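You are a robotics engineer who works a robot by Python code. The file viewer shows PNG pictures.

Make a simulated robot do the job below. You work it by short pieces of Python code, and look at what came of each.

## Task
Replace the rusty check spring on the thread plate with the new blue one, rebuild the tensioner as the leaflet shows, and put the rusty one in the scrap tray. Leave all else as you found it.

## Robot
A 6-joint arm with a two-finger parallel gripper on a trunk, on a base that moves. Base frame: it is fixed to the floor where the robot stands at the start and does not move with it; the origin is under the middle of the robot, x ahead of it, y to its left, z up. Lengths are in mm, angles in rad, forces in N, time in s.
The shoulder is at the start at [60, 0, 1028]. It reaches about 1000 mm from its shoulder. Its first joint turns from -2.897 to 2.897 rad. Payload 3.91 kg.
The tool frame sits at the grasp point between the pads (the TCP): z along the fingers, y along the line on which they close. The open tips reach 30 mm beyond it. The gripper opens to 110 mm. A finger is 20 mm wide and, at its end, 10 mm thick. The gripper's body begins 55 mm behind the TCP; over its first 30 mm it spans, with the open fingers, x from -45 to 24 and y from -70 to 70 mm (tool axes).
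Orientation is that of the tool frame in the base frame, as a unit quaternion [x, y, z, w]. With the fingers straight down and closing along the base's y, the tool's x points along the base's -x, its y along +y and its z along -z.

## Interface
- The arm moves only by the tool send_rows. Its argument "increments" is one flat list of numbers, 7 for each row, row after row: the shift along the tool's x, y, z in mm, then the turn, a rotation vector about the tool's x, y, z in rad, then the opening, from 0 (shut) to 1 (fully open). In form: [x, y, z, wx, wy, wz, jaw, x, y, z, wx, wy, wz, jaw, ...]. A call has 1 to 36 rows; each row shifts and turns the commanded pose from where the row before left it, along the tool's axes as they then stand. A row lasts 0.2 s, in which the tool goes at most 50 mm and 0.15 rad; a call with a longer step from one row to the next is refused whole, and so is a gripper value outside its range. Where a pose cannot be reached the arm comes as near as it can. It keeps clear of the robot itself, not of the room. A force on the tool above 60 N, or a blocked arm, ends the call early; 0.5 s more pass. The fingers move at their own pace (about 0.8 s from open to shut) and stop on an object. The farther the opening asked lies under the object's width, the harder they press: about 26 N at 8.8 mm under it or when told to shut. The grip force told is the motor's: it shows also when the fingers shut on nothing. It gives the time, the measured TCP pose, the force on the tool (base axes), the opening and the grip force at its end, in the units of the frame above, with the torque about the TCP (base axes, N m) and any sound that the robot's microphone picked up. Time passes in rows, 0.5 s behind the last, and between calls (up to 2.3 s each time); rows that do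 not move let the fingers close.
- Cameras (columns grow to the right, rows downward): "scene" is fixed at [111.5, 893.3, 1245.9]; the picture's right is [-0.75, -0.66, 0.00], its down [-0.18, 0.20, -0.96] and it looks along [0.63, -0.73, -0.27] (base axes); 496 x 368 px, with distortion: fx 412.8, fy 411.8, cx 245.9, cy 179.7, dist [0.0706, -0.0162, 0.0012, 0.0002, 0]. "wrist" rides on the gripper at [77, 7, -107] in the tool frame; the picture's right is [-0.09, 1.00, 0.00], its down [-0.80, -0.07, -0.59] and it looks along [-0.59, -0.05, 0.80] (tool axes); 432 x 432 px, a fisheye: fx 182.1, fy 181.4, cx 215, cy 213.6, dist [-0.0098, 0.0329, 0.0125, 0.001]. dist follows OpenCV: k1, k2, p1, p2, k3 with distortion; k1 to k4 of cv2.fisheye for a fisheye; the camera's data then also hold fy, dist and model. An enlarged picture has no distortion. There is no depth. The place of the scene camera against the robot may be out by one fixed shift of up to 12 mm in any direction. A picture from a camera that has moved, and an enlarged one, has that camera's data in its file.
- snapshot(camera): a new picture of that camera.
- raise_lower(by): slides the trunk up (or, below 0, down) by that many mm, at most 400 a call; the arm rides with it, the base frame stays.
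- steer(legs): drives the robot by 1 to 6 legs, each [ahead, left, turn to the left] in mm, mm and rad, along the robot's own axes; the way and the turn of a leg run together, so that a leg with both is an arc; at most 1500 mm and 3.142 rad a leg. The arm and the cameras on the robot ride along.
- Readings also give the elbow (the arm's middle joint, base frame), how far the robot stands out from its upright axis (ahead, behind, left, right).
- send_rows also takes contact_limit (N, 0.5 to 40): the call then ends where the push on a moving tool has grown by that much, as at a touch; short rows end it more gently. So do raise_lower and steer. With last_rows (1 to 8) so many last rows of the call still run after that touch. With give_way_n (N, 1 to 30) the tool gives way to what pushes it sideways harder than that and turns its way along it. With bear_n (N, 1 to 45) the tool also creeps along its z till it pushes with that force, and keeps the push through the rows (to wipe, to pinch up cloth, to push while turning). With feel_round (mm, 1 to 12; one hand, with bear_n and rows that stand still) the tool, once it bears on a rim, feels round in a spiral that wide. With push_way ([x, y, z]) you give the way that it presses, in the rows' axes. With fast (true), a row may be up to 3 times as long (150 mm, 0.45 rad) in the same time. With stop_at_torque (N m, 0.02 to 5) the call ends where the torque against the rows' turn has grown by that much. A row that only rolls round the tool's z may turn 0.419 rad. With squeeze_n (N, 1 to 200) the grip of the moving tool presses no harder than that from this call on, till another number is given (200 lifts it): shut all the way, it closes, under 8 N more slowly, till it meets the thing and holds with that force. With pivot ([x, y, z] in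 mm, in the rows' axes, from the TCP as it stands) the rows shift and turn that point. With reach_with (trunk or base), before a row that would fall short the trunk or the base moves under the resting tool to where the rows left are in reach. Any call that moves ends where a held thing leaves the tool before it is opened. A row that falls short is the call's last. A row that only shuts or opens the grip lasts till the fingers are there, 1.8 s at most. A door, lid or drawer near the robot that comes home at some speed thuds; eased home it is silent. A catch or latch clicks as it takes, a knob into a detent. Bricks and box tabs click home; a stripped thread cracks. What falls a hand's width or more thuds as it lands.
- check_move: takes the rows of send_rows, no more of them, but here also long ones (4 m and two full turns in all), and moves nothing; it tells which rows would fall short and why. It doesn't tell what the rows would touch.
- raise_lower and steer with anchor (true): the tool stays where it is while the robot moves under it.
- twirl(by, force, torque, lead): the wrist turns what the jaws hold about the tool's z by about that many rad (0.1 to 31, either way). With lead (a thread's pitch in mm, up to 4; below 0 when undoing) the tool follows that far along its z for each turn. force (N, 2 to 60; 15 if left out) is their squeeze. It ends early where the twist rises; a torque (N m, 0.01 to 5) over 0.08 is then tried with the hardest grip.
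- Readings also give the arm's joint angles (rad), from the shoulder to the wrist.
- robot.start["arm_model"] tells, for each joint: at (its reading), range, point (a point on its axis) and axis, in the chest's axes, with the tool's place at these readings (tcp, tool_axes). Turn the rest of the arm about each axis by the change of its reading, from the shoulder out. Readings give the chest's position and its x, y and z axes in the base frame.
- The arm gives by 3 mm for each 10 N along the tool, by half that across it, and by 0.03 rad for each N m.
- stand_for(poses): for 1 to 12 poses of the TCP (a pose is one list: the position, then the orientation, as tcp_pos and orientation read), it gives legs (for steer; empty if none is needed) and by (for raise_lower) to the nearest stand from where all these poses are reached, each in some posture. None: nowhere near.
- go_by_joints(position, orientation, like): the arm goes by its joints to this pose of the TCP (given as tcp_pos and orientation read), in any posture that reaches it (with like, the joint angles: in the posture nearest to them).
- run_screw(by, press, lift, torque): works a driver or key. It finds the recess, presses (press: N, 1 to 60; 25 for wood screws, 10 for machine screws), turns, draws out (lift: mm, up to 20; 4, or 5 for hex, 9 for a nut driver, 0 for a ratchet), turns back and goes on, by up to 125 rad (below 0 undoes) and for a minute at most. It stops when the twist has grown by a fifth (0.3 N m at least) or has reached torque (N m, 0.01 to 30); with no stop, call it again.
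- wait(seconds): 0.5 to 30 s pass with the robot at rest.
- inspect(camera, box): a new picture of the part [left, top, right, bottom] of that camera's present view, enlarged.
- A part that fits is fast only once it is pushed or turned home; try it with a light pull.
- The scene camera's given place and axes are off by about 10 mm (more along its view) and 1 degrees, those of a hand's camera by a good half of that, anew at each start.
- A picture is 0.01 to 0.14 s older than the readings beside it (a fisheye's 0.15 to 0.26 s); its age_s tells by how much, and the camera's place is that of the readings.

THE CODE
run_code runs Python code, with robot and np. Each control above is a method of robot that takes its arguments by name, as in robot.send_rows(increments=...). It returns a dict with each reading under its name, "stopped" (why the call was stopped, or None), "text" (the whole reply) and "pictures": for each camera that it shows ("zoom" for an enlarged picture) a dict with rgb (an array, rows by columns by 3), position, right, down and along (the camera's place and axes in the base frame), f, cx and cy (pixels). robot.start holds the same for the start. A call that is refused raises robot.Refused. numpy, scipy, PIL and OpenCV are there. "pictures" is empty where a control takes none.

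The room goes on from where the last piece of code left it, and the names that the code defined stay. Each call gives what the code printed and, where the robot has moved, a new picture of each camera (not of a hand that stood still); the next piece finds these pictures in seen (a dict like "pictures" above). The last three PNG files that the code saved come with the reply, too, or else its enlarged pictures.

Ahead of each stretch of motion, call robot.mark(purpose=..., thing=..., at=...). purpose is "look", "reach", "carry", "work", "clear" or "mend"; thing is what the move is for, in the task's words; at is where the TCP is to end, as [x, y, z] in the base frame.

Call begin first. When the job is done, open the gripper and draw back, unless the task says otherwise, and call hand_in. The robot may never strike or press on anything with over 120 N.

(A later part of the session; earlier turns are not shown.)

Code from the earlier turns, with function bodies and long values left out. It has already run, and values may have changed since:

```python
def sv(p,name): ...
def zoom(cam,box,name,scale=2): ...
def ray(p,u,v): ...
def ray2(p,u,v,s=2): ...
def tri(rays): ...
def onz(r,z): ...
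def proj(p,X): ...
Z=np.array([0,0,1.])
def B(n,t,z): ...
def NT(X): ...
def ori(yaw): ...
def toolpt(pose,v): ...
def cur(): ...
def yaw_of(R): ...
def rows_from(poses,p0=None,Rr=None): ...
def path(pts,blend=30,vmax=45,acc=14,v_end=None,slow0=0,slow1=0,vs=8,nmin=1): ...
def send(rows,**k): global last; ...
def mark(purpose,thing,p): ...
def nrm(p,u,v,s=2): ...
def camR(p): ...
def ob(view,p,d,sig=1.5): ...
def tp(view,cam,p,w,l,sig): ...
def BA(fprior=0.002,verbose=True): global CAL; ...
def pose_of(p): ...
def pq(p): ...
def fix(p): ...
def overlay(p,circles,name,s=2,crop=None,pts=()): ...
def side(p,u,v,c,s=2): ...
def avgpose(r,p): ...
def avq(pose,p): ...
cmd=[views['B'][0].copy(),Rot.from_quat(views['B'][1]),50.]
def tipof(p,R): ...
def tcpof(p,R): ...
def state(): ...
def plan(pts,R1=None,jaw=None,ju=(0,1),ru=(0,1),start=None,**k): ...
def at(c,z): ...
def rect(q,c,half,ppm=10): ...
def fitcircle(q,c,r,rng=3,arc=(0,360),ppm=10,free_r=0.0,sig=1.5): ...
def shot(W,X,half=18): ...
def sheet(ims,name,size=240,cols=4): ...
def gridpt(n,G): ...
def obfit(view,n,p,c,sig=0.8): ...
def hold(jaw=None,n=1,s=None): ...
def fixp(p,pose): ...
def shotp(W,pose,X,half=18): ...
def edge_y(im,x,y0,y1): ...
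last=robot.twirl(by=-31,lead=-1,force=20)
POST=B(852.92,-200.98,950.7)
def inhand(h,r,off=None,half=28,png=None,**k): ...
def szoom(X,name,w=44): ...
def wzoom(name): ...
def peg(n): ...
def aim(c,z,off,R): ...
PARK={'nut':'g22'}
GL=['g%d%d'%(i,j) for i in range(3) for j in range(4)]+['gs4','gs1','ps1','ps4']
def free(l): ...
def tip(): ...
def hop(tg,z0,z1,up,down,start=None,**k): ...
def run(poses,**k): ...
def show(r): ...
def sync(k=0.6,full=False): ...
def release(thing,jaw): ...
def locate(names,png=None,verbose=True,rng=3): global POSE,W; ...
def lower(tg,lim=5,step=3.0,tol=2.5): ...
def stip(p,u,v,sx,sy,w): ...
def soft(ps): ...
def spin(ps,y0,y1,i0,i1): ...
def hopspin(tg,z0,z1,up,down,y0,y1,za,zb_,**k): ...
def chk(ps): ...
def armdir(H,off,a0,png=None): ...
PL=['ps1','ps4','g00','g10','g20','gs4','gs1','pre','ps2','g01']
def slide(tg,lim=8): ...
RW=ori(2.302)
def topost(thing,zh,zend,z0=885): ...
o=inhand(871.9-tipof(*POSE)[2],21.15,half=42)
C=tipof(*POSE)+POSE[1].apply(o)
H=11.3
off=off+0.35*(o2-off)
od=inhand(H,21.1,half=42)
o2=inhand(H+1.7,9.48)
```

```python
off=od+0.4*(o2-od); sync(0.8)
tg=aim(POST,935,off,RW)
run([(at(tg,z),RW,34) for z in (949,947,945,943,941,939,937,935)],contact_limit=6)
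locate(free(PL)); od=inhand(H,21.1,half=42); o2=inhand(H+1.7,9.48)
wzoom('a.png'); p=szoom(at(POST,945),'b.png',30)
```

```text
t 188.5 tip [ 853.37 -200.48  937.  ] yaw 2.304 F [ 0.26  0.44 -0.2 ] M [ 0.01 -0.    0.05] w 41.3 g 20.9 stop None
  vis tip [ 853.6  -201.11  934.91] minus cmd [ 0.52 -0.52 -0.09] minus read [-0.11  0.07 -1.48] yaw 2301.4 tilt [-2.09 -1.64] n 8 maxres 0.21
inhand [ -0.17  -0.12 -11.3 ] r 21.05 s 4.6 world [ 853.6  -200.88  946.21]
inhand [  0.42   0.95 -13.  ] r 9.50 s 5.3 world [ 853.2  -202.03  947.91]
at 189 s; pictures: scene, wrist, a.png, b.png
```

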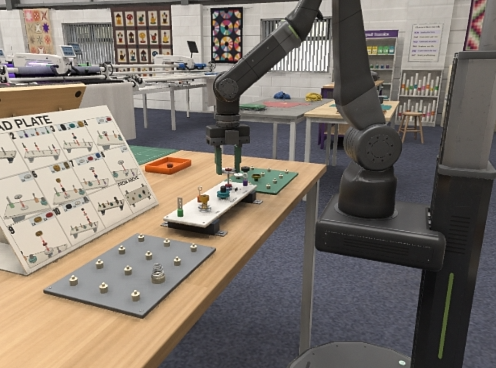

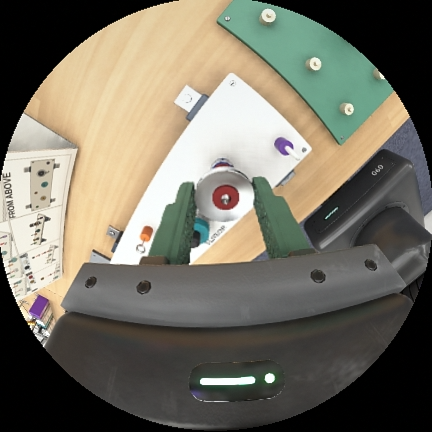

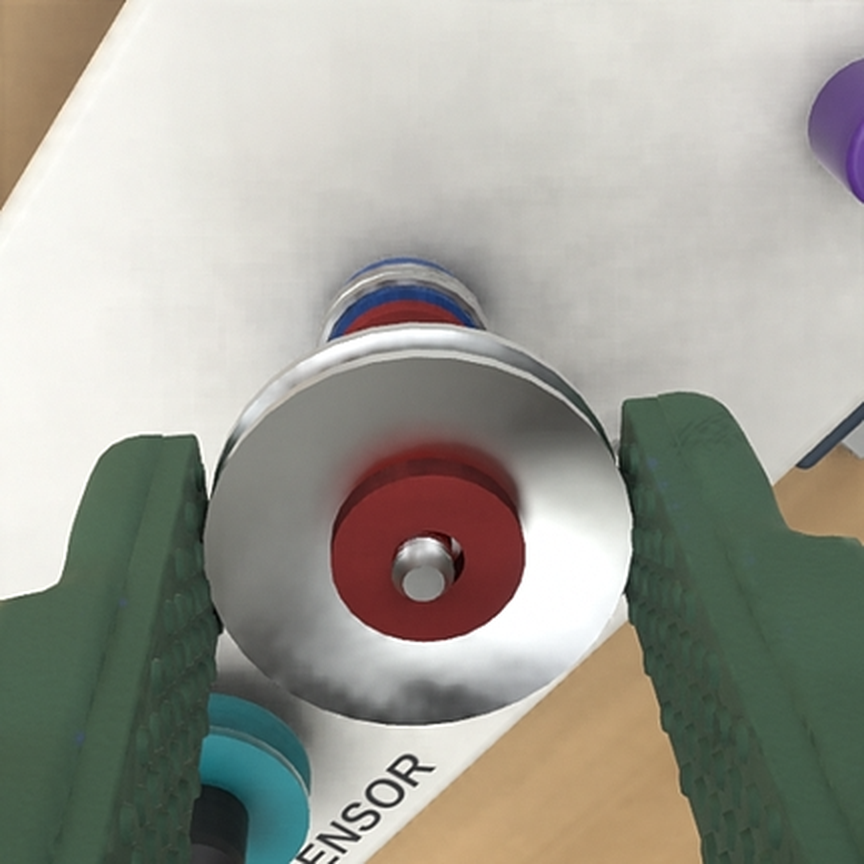

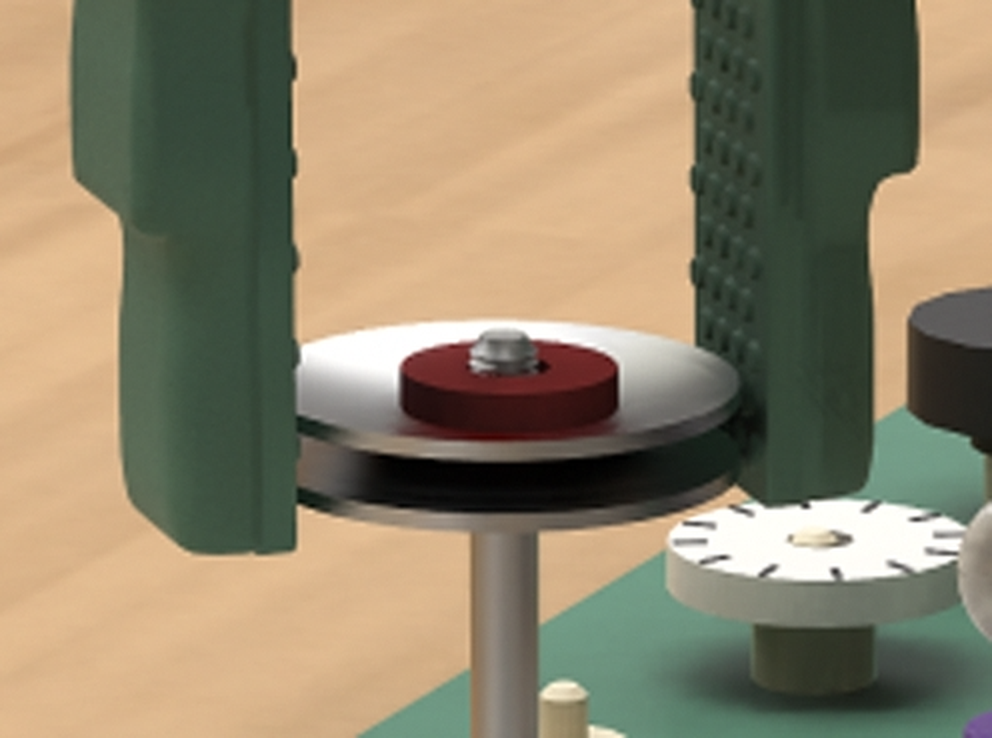

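```python
sync(0.3); off=od
tg=aim(POST,896.4,off,RW)
run([(at(tg,z),RW,34) for z in list(np.linspace(932,899.4,8))+[897.4,896.4]],contact_limit=6)
locate(free(PL)); od=inhand(H,21.1,half=42)
wzoom('a.png'); p=szoom(at(POST,908),'b.png')
```

```text
t 190.7 tip [ 853.28 -201.61  897.1 ] yaw 2.304 F [0.76 0.05 4.1 ] M [-0.    0.02 -0.01] w 41.3 g 21.0 stop None
  vis tip [ 852.86 -201.11  896.86] minus cmd [-0.08  0.08  0.46] minus read [-0.63 -0.41 -1.06] yaw 2302.0 tilt [-1.11 -1.64] n 4 maxres 0.16
inhand [ -0.15  -0.11 -11.3 ] r 21.06 s 4.4 world [ 852.86 -200.91  908.16]
at 191 s; pictures: scene, wrist, a.png, b.png
```

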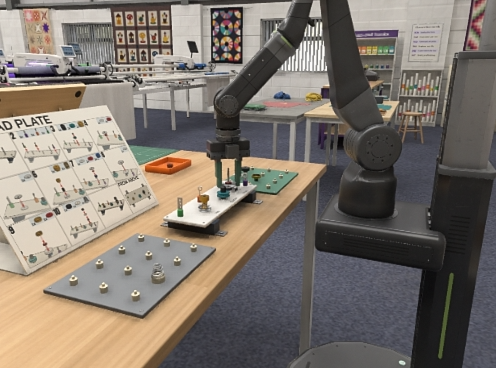

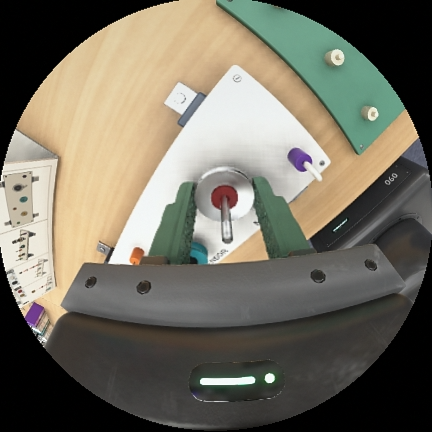

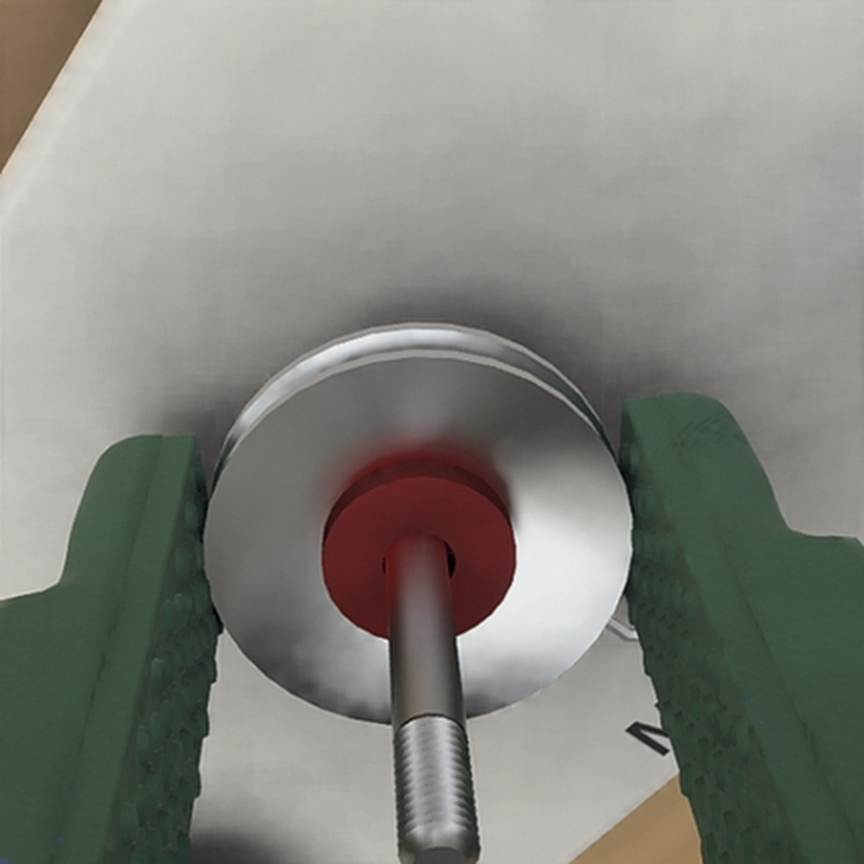

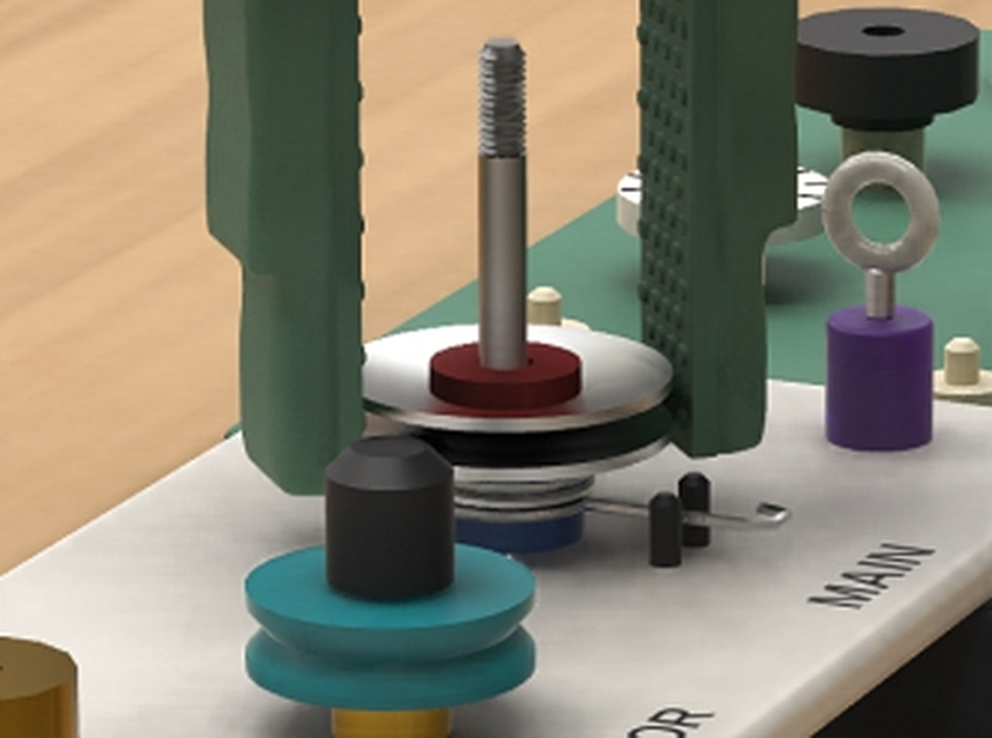

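```python
mark('clear','tension discs with the upper felt',cmd[0])
t0=tip()+0.7*Z
run([(t0,RW,52),(t0,RW,52),(t0,RW,52)])
mark('reach','brass spring cup',at(peg('g11'),899.5))
run(soft(hop(at(peg('g11'),870),957,895,50,45,jaw=42,ju=(.3,.6),slow1=3)))
locate(free(GL)); IMS=[]; o=inhand(876.9-tipof(*POSE)[2],15.05,half=36)
C=tipof(*POSE)+POSE[1].apply(o)
szoom(at(POST,908),'c.png')
assert np.linalg.norm(o[:2])<3
sync(0.6)
run([(at(C,869.5),RW,36),(at(C,869.5),RW,36),(at(C,869.5),RW,21)])
locate(free(GL)); H=876.9-tipof(*POSE)[2]; off=inhand(H,15.05,half=36)
assert 28<last['grip_width']<31.5
del PARK['cup']
topost('brass spring cup',956.3,911.5)
off=inhand(H,15.05,half=36); o2=inhand(H-6,3.55); print('post',NT(POST))
wzoom('a.png'); p=szoom(at(POST,952),'b.png',30)
```

```text
t 192.1 tip [ 853.19 -200.5   897.3 ] yaw 2.304 F [-0.24 -0.66  0.5 ] M [-0.01 -0.01  0.  ] w 52.1 g 0.1 stop None
    ['mean force: [0.08, 0.19, 0.13]']
t 195.8 tip [ 846.52 -411.62  869.2 ] yaw 2.304 F [-0.09  0.35 -1.  ] M [ 0.04 -0.03  0.02] w 43.2 g 0.1 stop None
  vis tip [ 846.68 -411.78  869.27] minus cmd [ 0.01 -0.16 -0.73] minus read [-0.41 -0.82  0.11] yaw 2302.6 tilt [ 2.33 -2.64] n 6 maxres 0.16
inhand [-0.99 -0.17 -7.63] r 15.05 s 4.6 world [ 846.12 -410.91  876.9 ]
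t 196.8 tip [ 845.85 -409.4   869.4 ] yaw 2.304 F [-0.73  0.05  1.4 ] M [-0.06  0.01 -0.04] w 29.6 g 21.7 stop None
    ['mean force: [-0.36, -0.56, 0.41]']
  vis tip [ 846.52 -409.92  869.12] minus cmd [ 0.4   0.99 -0.38] minus read [ 0.08 -0.21 -1.33] yaw 2302.4 tilt [ 0.15 -2.83] n 6 maxres 0.18
inhand [ 0.78 -0.11 -7.78] r 15.03 s 3.6 world [ 847.13 -410.4   876.9 ]
t 199.9 tip [ 851.61 -199.7   957.3 ] yaw 2.304 F [-0.41  0.04  0.  ] M [-0.01 -0.05 -0.01] w 29.6 g 21.3 stop None
  vis tip [ 852.49 -200.03  956.78] minus cmd [0.18 0.44 0.48] minus read [ 0.49 -0.24 -1.12] yaw 2301.5 tilt [-0.56 -3.77] n 7 maxres 0.23
inhand [ 0.86 -0.09 -7.78] r 15.02 s 4.7 world [ 853.14 -200.58  964.56]
inhand [ 0.79 -0.11 -1.78] r 3.61 s 3.9 world [ 853.1  -200.54  958.56]
post [ 852.92 -200.98  950.7 ]
at 200 s; pictures: scene, wrist, c.png, a.png, b.png
```

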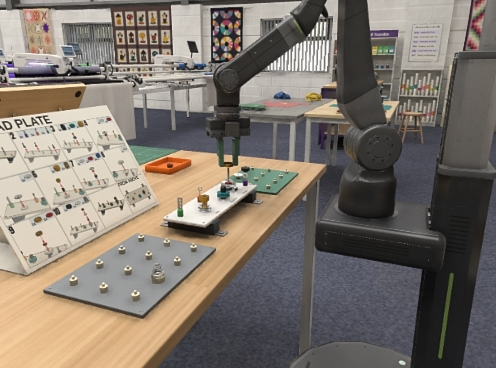

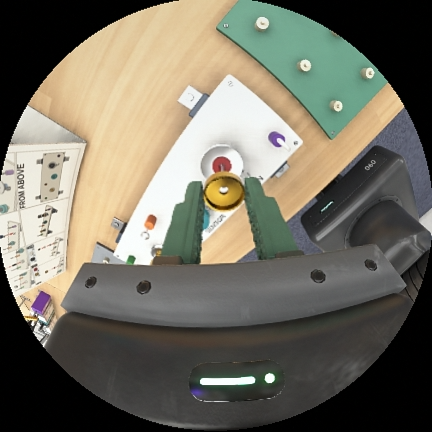

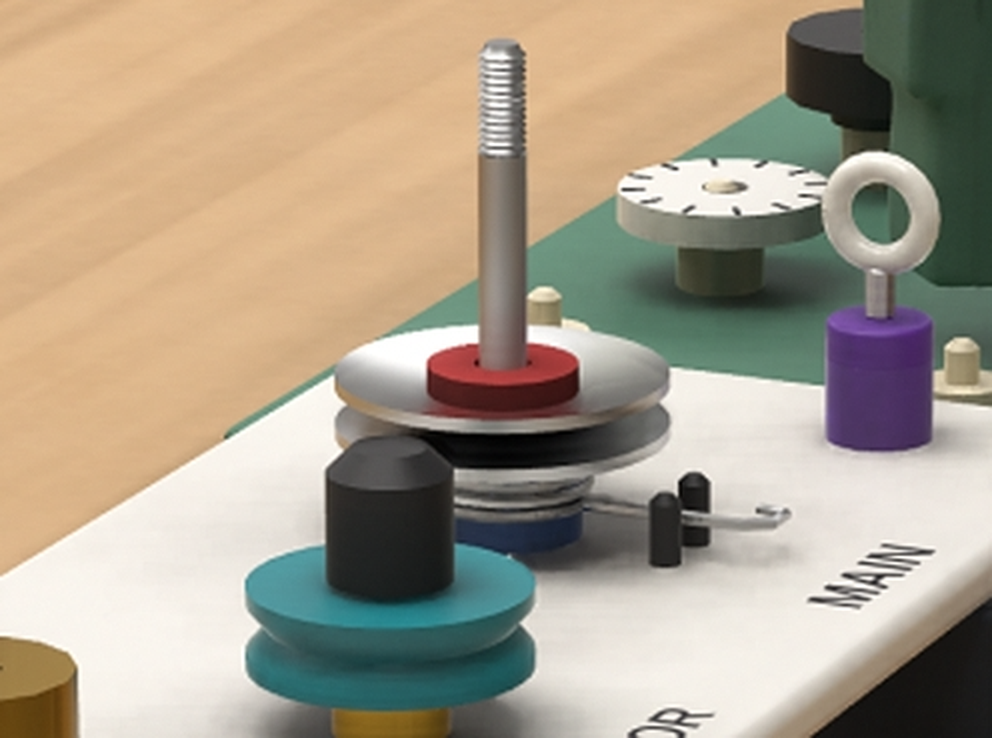

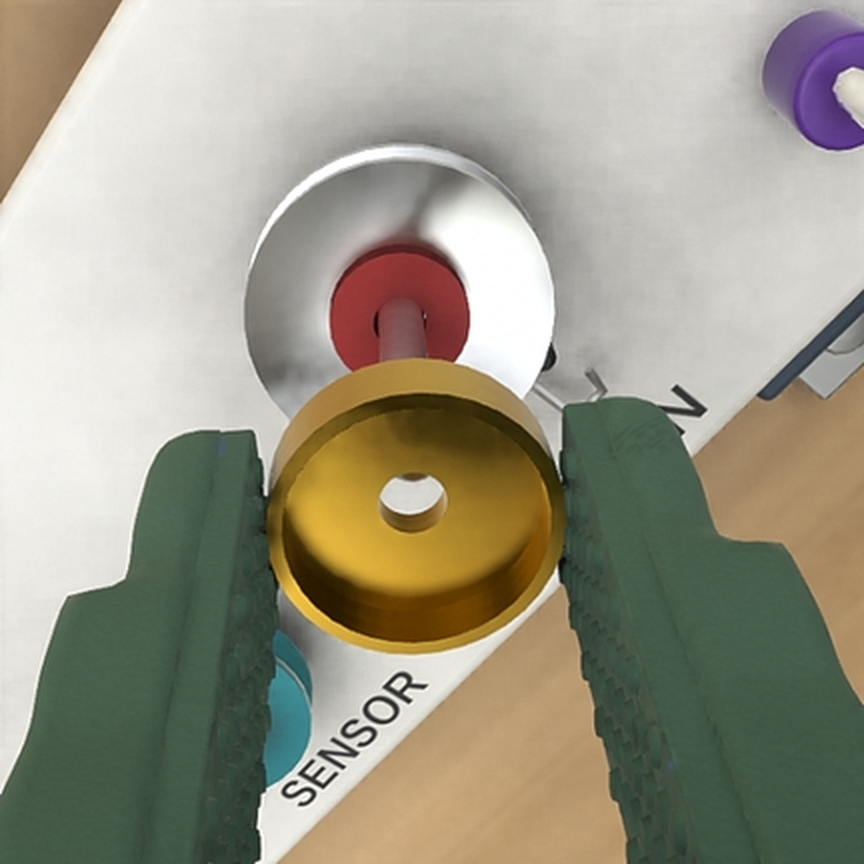

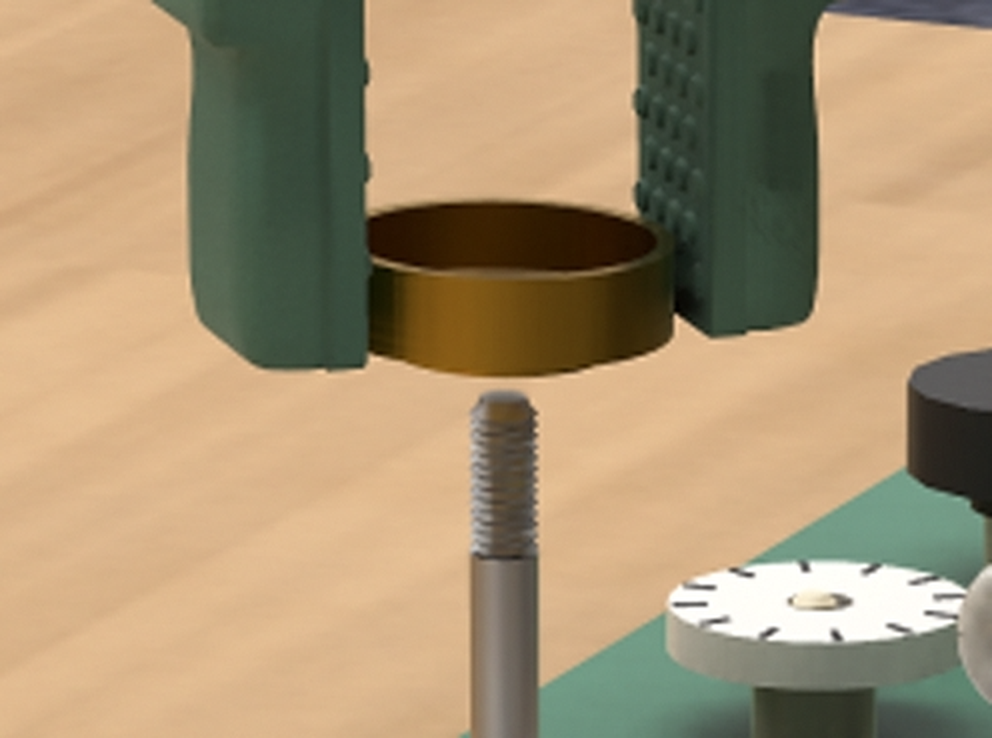

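```python
sync(0.6)
slide(aim(POST,911.3,off,RW),lim=6)
locate(free(PL)); inhand(H,15.05,half=36)
assert tipof(*POSE)[2]<913.2
sync(0.3)
release('brass spring cup',42)
cmd[0]=cmd[0]+B(-1.3,0,-0.5)
mark('reach','tension spring',at(peg('ywide'),905.5))
run(soft(hop(at(peg('ywide'),876.5),957,925,70,80,jaw=36,ju=(.3,.6),slow1=3)))
YL=['y0','y01','y11','y12','y13','y21','y22','y23']
locate(YL,rng=5); IMS=[]
o=inhand(887-tipof(*POSE)[2],7.2,free_r=.5); print(NT(peg('ywide')))
wzoom('a.png'); p=szoom(peg('ywide')+10*Z,'b.png',60); szoom(at(POST,915),'c.png');
```

```text
t 202.7 tip [ 851.66 -200.46  912.4 ] yaw 2.304 F [ 0.4   0.81 -0.1 ] M [-0.02 -0.03  0.  ] w 29.6 g 21.6 stop None
  vis tip [ 851.8  -199.95  912.02] minus cmd [-0.48  0.45  0.72] minus read [ 0.01  0.55 -0.55] yaw 2301.3 tilt [-1.17 -3.94] n 6 maxres 0.21
inhand [ 0.87 -0.1  -7.78] r 15.01 s 3.7 world [ 852.47 -200.51  919.8 ]
t 203.5 tip [ 852.16 -200.53  911.4 ] yaw 2.304 F [ 0.15 -0.48  0.2 ] M [-0.   -0.01 -0.02] w 42.4 g 0.0 stop None
    ['mean force: [0.3, -0.18, -0.53]']
t 208.4 tip [788.67 249.38 879.1 ] yaw 2.304 F [ 0.46  0.69 -0.7 ] M [0.01 0.02 0.  ] w 37.7 g 0.0 stop None
  vis tip [786.84 252.39 876.21] minus cmd [-1.76 -0.   -0.29] minus read [-2.64  3.17 -2.61] yaw 2303.0 tilt [-4.47  0.25] n 8 maxres 0.07
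inhand [  3.58  -0.89 -10.8 ] r 7.18 s 2.6 world [789.94 250.32 887.  ]
[788.6  252.39 872.96]
at 208 s; pictures: scene, wrist, a.png, b.png, c.png
```

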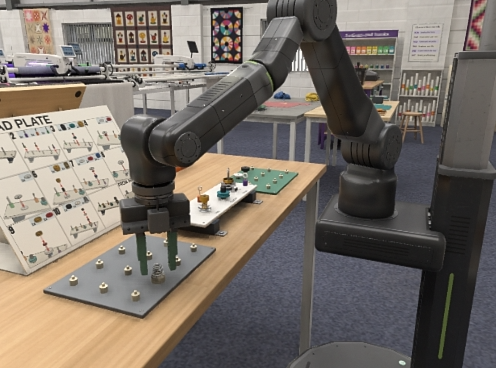

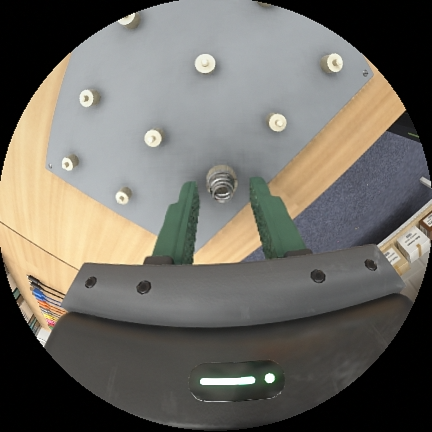

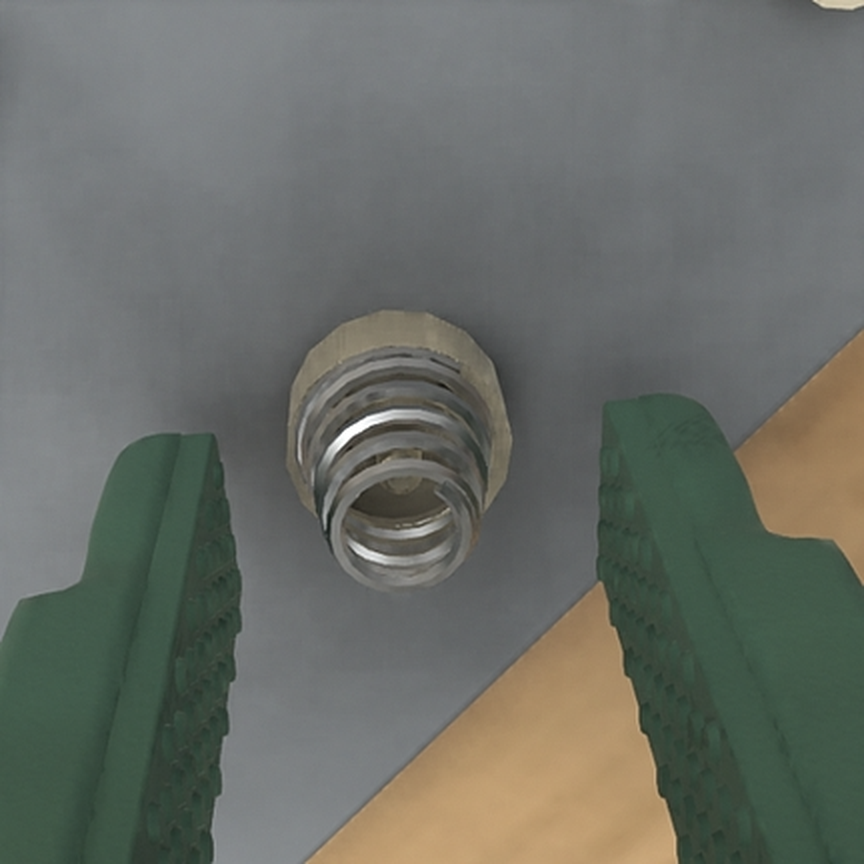

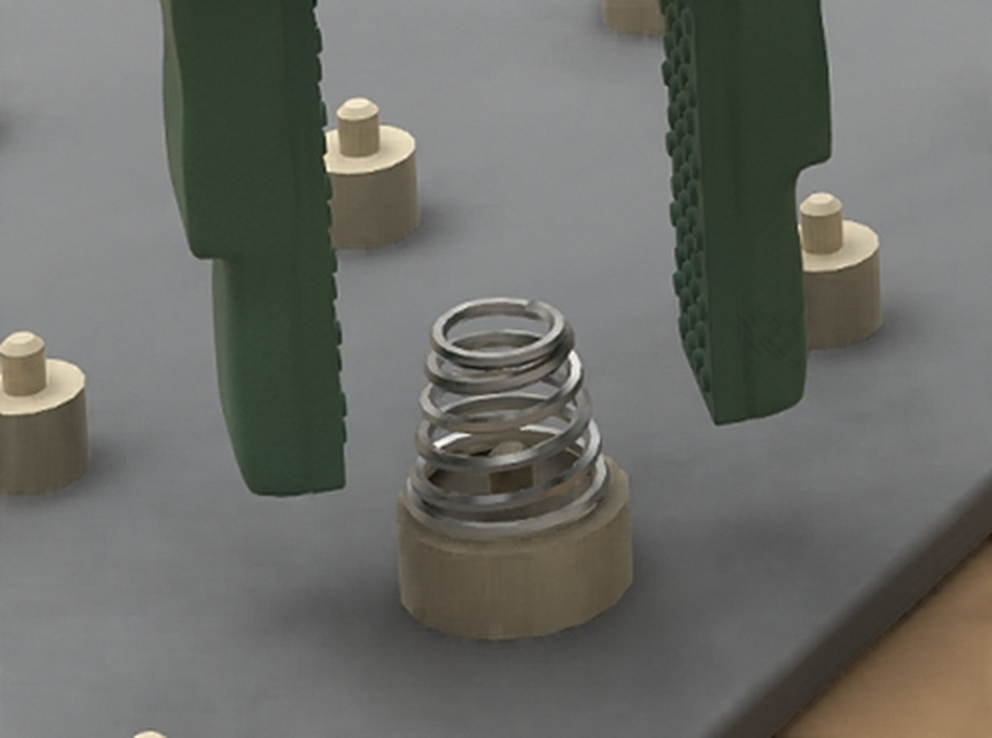

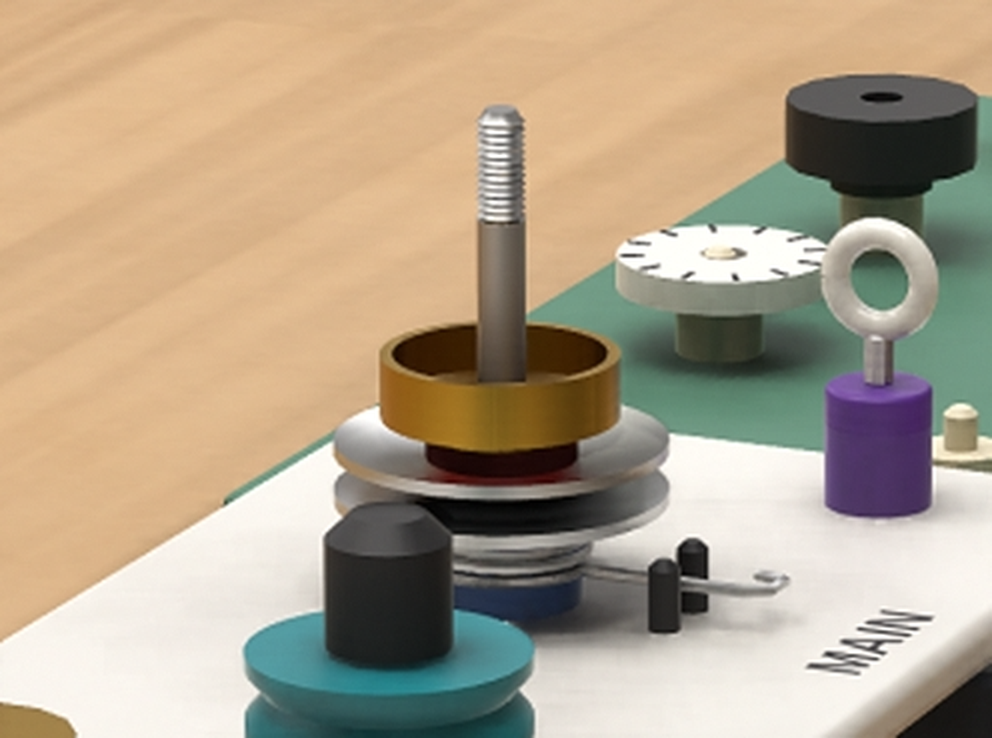

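```python
C=B(789.5,251.0,0); sync(0.6)
run([(at(C,875.3),RW,28),(at(C,875.3),RW,28),(at(C,875.3),RW,13.5)])
locate(YL,rng=5); ZS=tipof(*POSE)[2]-867; o=inhand(20.5-ZS,7.3,free_r=.3)
szoom(peg('ywide')+10*Z,'c.png',60)
assert 16<last['grip_width']<21
sync(0.5); cmd[0]=cmd[0]+B(2.2,-0.5,0.8)
tg=at(POST,963.5); mark('carry','tension spring',at(POST,951))
run(soft(hop(tg,930,972,70,50,slow0=6,vs=7,slow1=3)))
locate(free(PL)); o=inhand(20.5-ZS,7.3,free_r=.3)
wzoom('a.png'); p=szoom(at(POST,958),'b.png',30)
```

```text
t 209.6 tip [790.84 248.21 875.5 ] yaw 2.304 F [-0.24  0.51  0.  ] M [-0.03 -0.01 -0.03] w 18.7 g 13.3 stop None
    ['mean force: [0.1, 0.01, -0.17]']
  vis tip [788.22 250.71 874.6 ] minus cmd [-1.28 -0.29 -0.7 ] minus read [-2.72  2.73 -1.11] yaw 2303.0 tilt [-4.92 -2.04] n 8 maxres 0.07
inhand [  0.65   0.64 -12.9 ] r 7.19 s 2.7 world [788.24 249.82 887.5 ]
t 214.3 tip [ 854.5  -199.76  963.9 ] yaw 2.304 F [ 0.72 -0.36  0.8 ] M [ 0.    0.   -0.03] w 18.7 g 12.8 stop None
  vis tip [ 852.81 -201.29  963.37] minus cmd [-0.11 -0.31 -0.13] minus read [-1.04 -1.57 -0.69] yaw 2301.9 tilt [-5.37 -3.02] n 7 maxres 0.15
inhand [  0.37   0.14 -12.9 ] r 7.59 s 3.7 world [ 853.03 -201.61  976.27]
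at 214 s; pictures: scene, wrist, c.png, a.png, b.png
```

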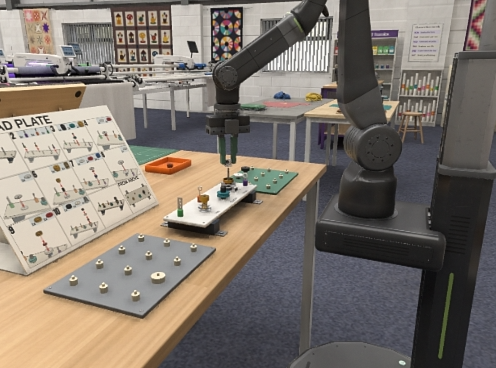

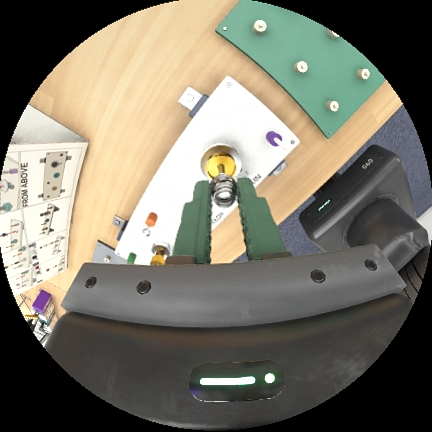

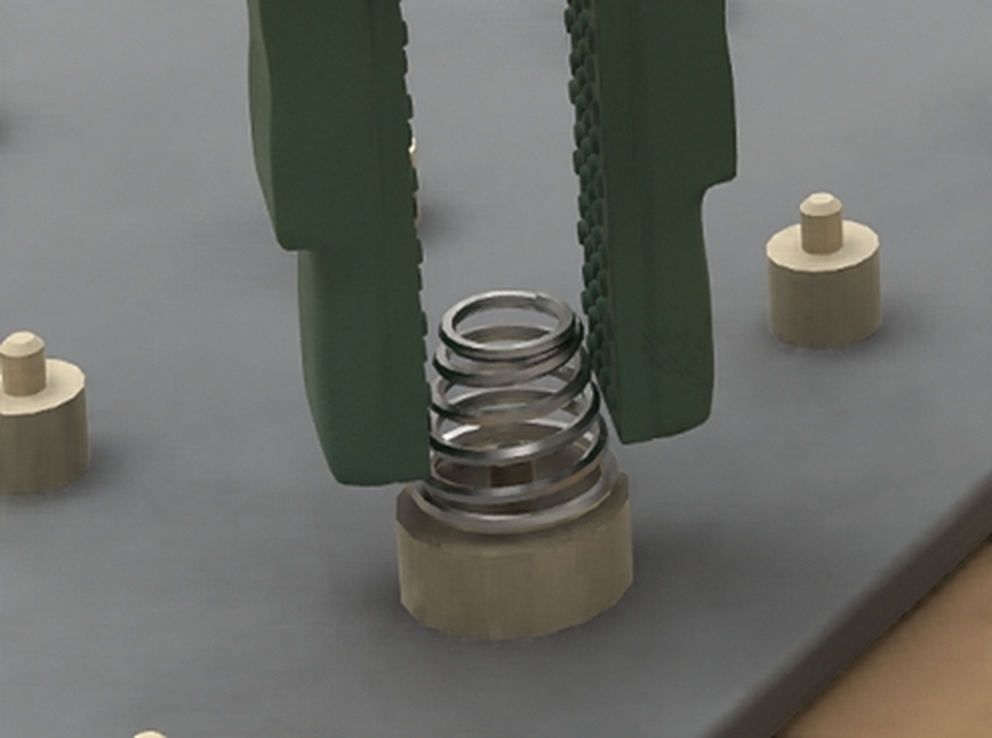

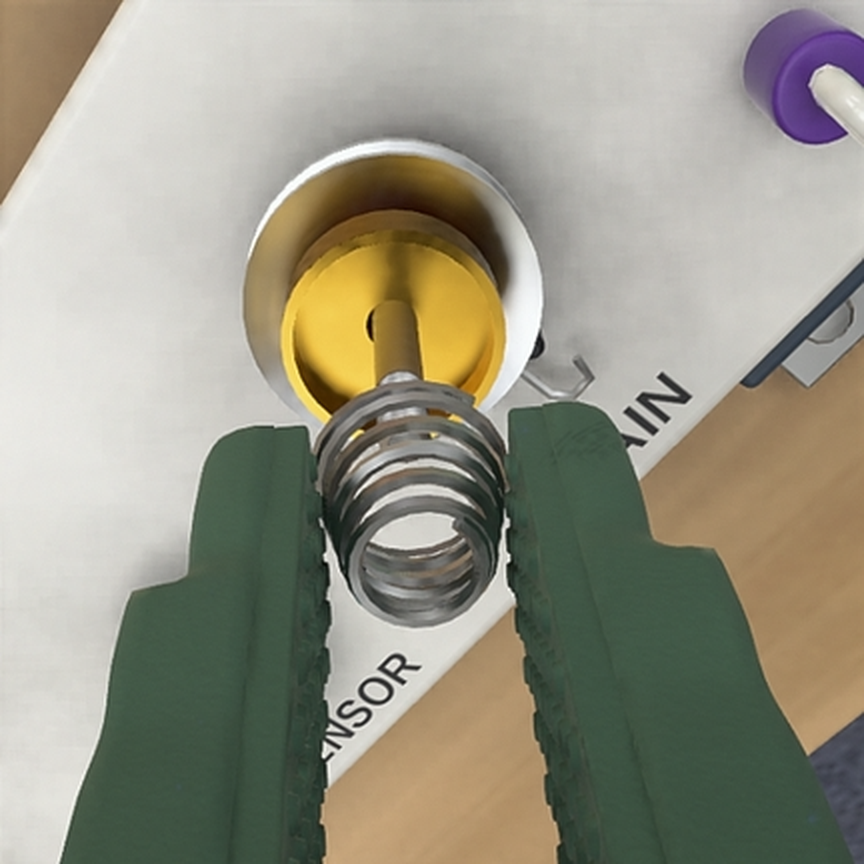

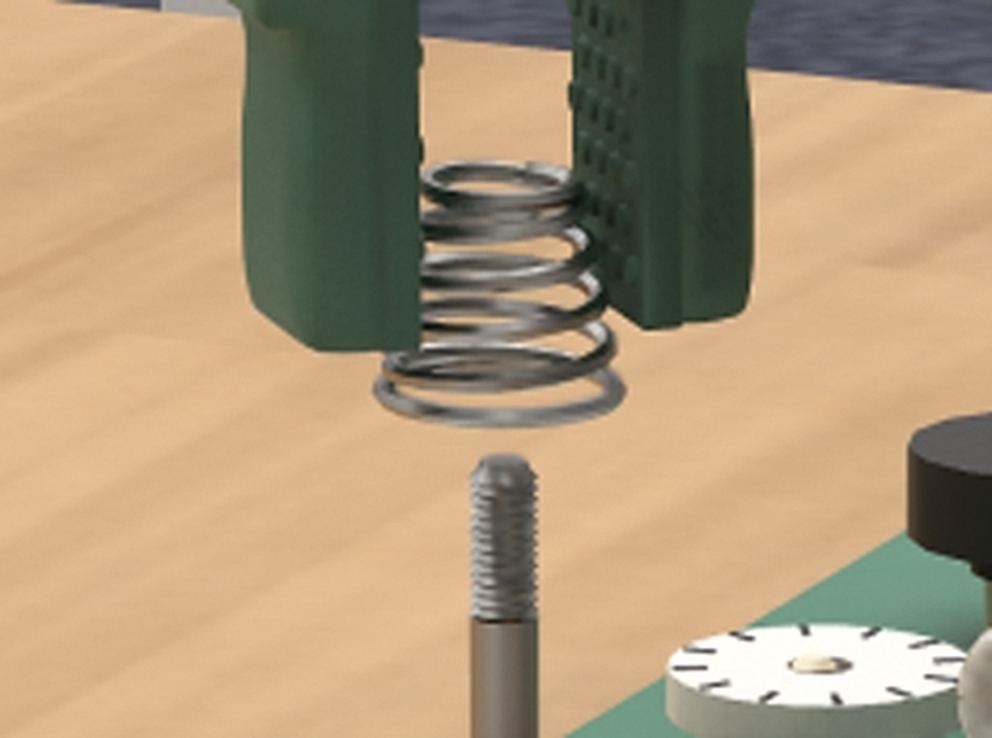

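```python
sync(0.6)
slide(at(POST,919.7),lim=4)
locate(free(PL))
wzoom('a.png'); p=szoom(at(POST,920),'b.png')
```

```text
t 216.9 tip [ 853.95 -201.9   920.2 ] yaw 2.304 F [-0.24 -0.97  1.1 ] M [-0.07  0.02  0.05] w 18.7 g 13.5 stop None
  vis tip [ 853.08 -200.14  920.51] minus cmd [0.16 0.84 0.81] minus read [-1.08  1.37  0.08] yaw 2302.0 tilt [-4.8  -3.34] n 7 maxres 0.20
at 217 s; pictures: scene, wrist, a.png, b.png
```

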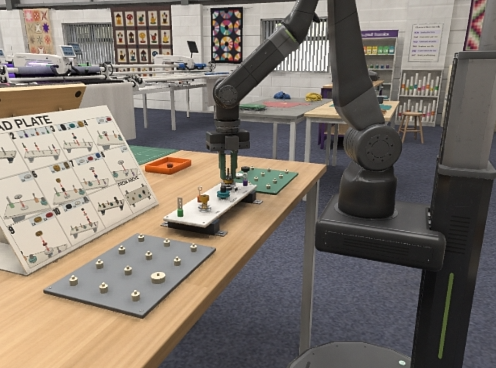

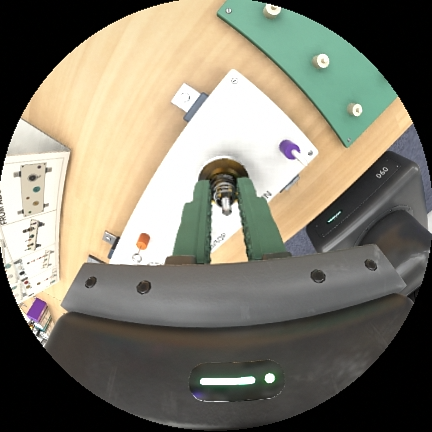

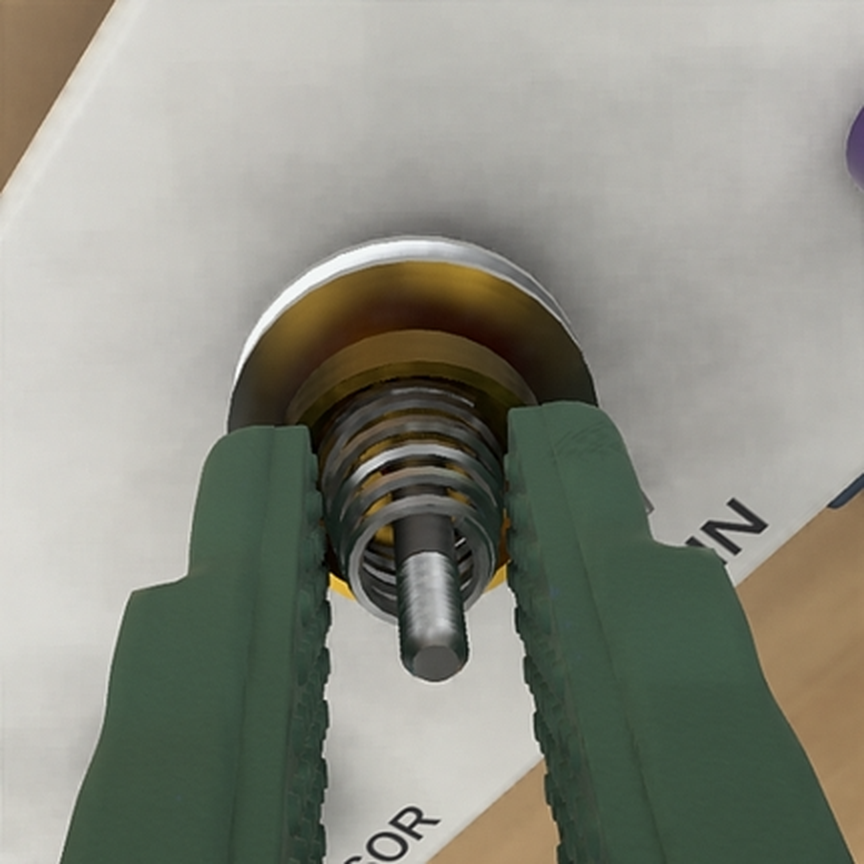

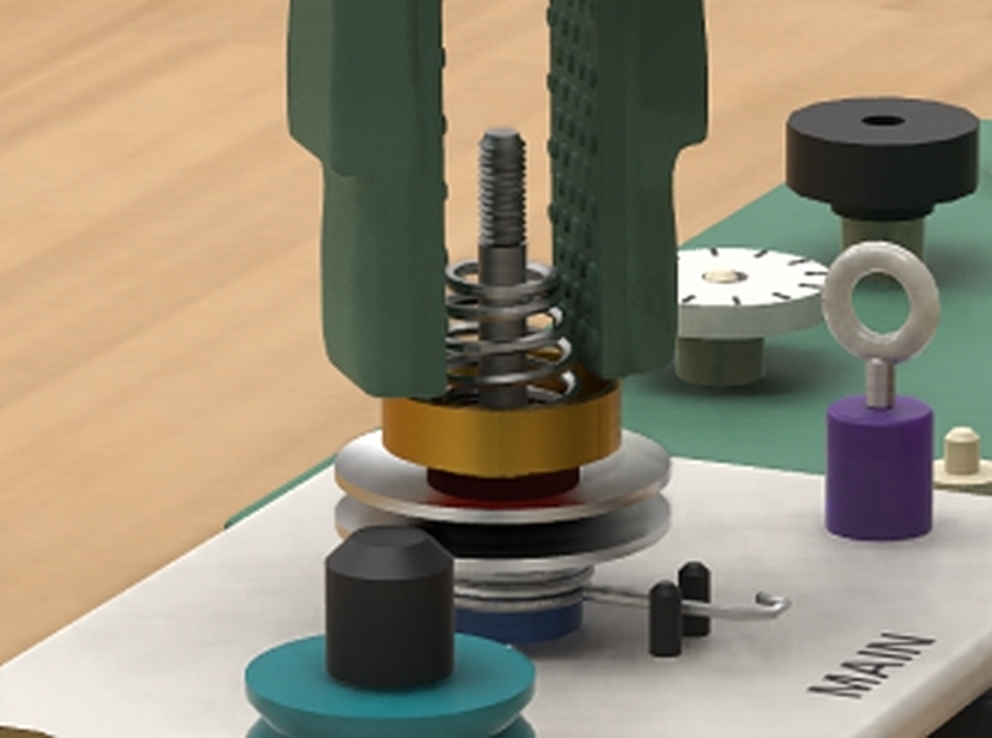

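```python
sync(0.3)
release('tension spring',34)
mark('reach','white dial of the tensioner',at(peg('g21'),895.5))
run(soft(hop(at(peg('g21'),866),957,895,50,45,jaw=44,ju=(.3,.6),slow1=3)))
locate(free(GL)); IMS=[]; o=inhand(872.1-tipof(*POSE)[2],16,half=36)
C=tipof(*POSE)+POSE[1].apply(o)
szoom(at(POST,920),'c.png')
assert np.linalg.norm(o[:2])<3
sync(0.6); C=tip()+0.7*(C-tip())
run([(at(C,865.6),RW,38),(at(C,865.6),RW,38),(at(C,865.6),RW,23)])
locate(free(GL)); H=872.1-tipof(*POSE)[2]; off=inhand(H,16,half=36)
assert 30<last['grip_width']<33
del PARK['dial']
topost('white dial of the tensioner',954.7-(H-5),931.7,z0=892)
off=inhand(H,16,half=36); o2=inhand(H,3.53); print('post',NT(POST))
wzoom('a.png'); p=szoom(at(POST,948),'b.png',30)
```

```text
t 217.7 tip [ 852.73 -200.78  919.9 ] yaw 2.304 F [-0.15  0.16 -0.9 ] M [-0.01 -0.02  0.01] w 33.8 g 0.0 stop None
    ['mean force: [-0.1, -0.24, 0.72]']
t 220.9 tip [ 911.46 -411.99  865.7 ] yaw 2.301 F [0.1  0.28 0.3 ] M [0.03 0.03 0.01] w 43.6 g 0.0 stop None
  vis tip [ 911.96 -411.79  865.37] minus cmd [ 1.17  0.48 -0.63] minus read [-0.04 -0.27 -0.47] yaw 2302.6 tilt [ 2.43 -1.24] n 6 maxres 0.10
inhand [-0.57  1.73 -6.73] r 16.03 s 4.4 world [ 910.27 -412.51  872.1 ]
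t 222.1 tip [ 911.27 -412.33  866.1 ] yaw 2.301 F [ 0.16 -1.33  1.8 ] M [-0.01 -0.05  0.  ] w 31.2 g 22.1 stop None
    ['mean force: [0.5, -0.12, 1.12]']
  vis tip [ 911.82 -412.08  865.23] minus cmd [ 1.18  0.27 -0.37] minus read [ 0.03 -0.23 -1.01] yaw 2302.6 tilt [ 0.57 -0.86] n 6 maxres 0.11
inhand [-1.03 -0.14 -6.87] r 16.03 s 3.2 world [ 911.23 -411.21  872.1 ]
t 225.1 tip [ 852.57 -202.51  952.8 ] yaw 2.301 F [ 0.34 -0.55 -0.4 ] M [-0.01 -0.02 -0.04] w 31.2 g 21.9 stop None
  vis tip [ 852.45 -202.02  952.42] minus cmd [-1.06 -0.18 -0.4 ] minus read [-0.41  0.01 -0.83] yaw 2301.0 tilt [-2.83 -2.33] n 8 maxres 0.28
inhand [-1.   -0.11 -6.87] r 15.98 s 2.6 world [ 851.88 -201.19  959.3 ]
inhand [-1.02 -0.08 -6.87] r 3.53 s 3.1 world [ 851.84 -201.2   959.3 ]
post [ 852.92 -200.98  950.7 ]
at 225 s; pictures: scene, wrist, c.png, a.png, b.png
```

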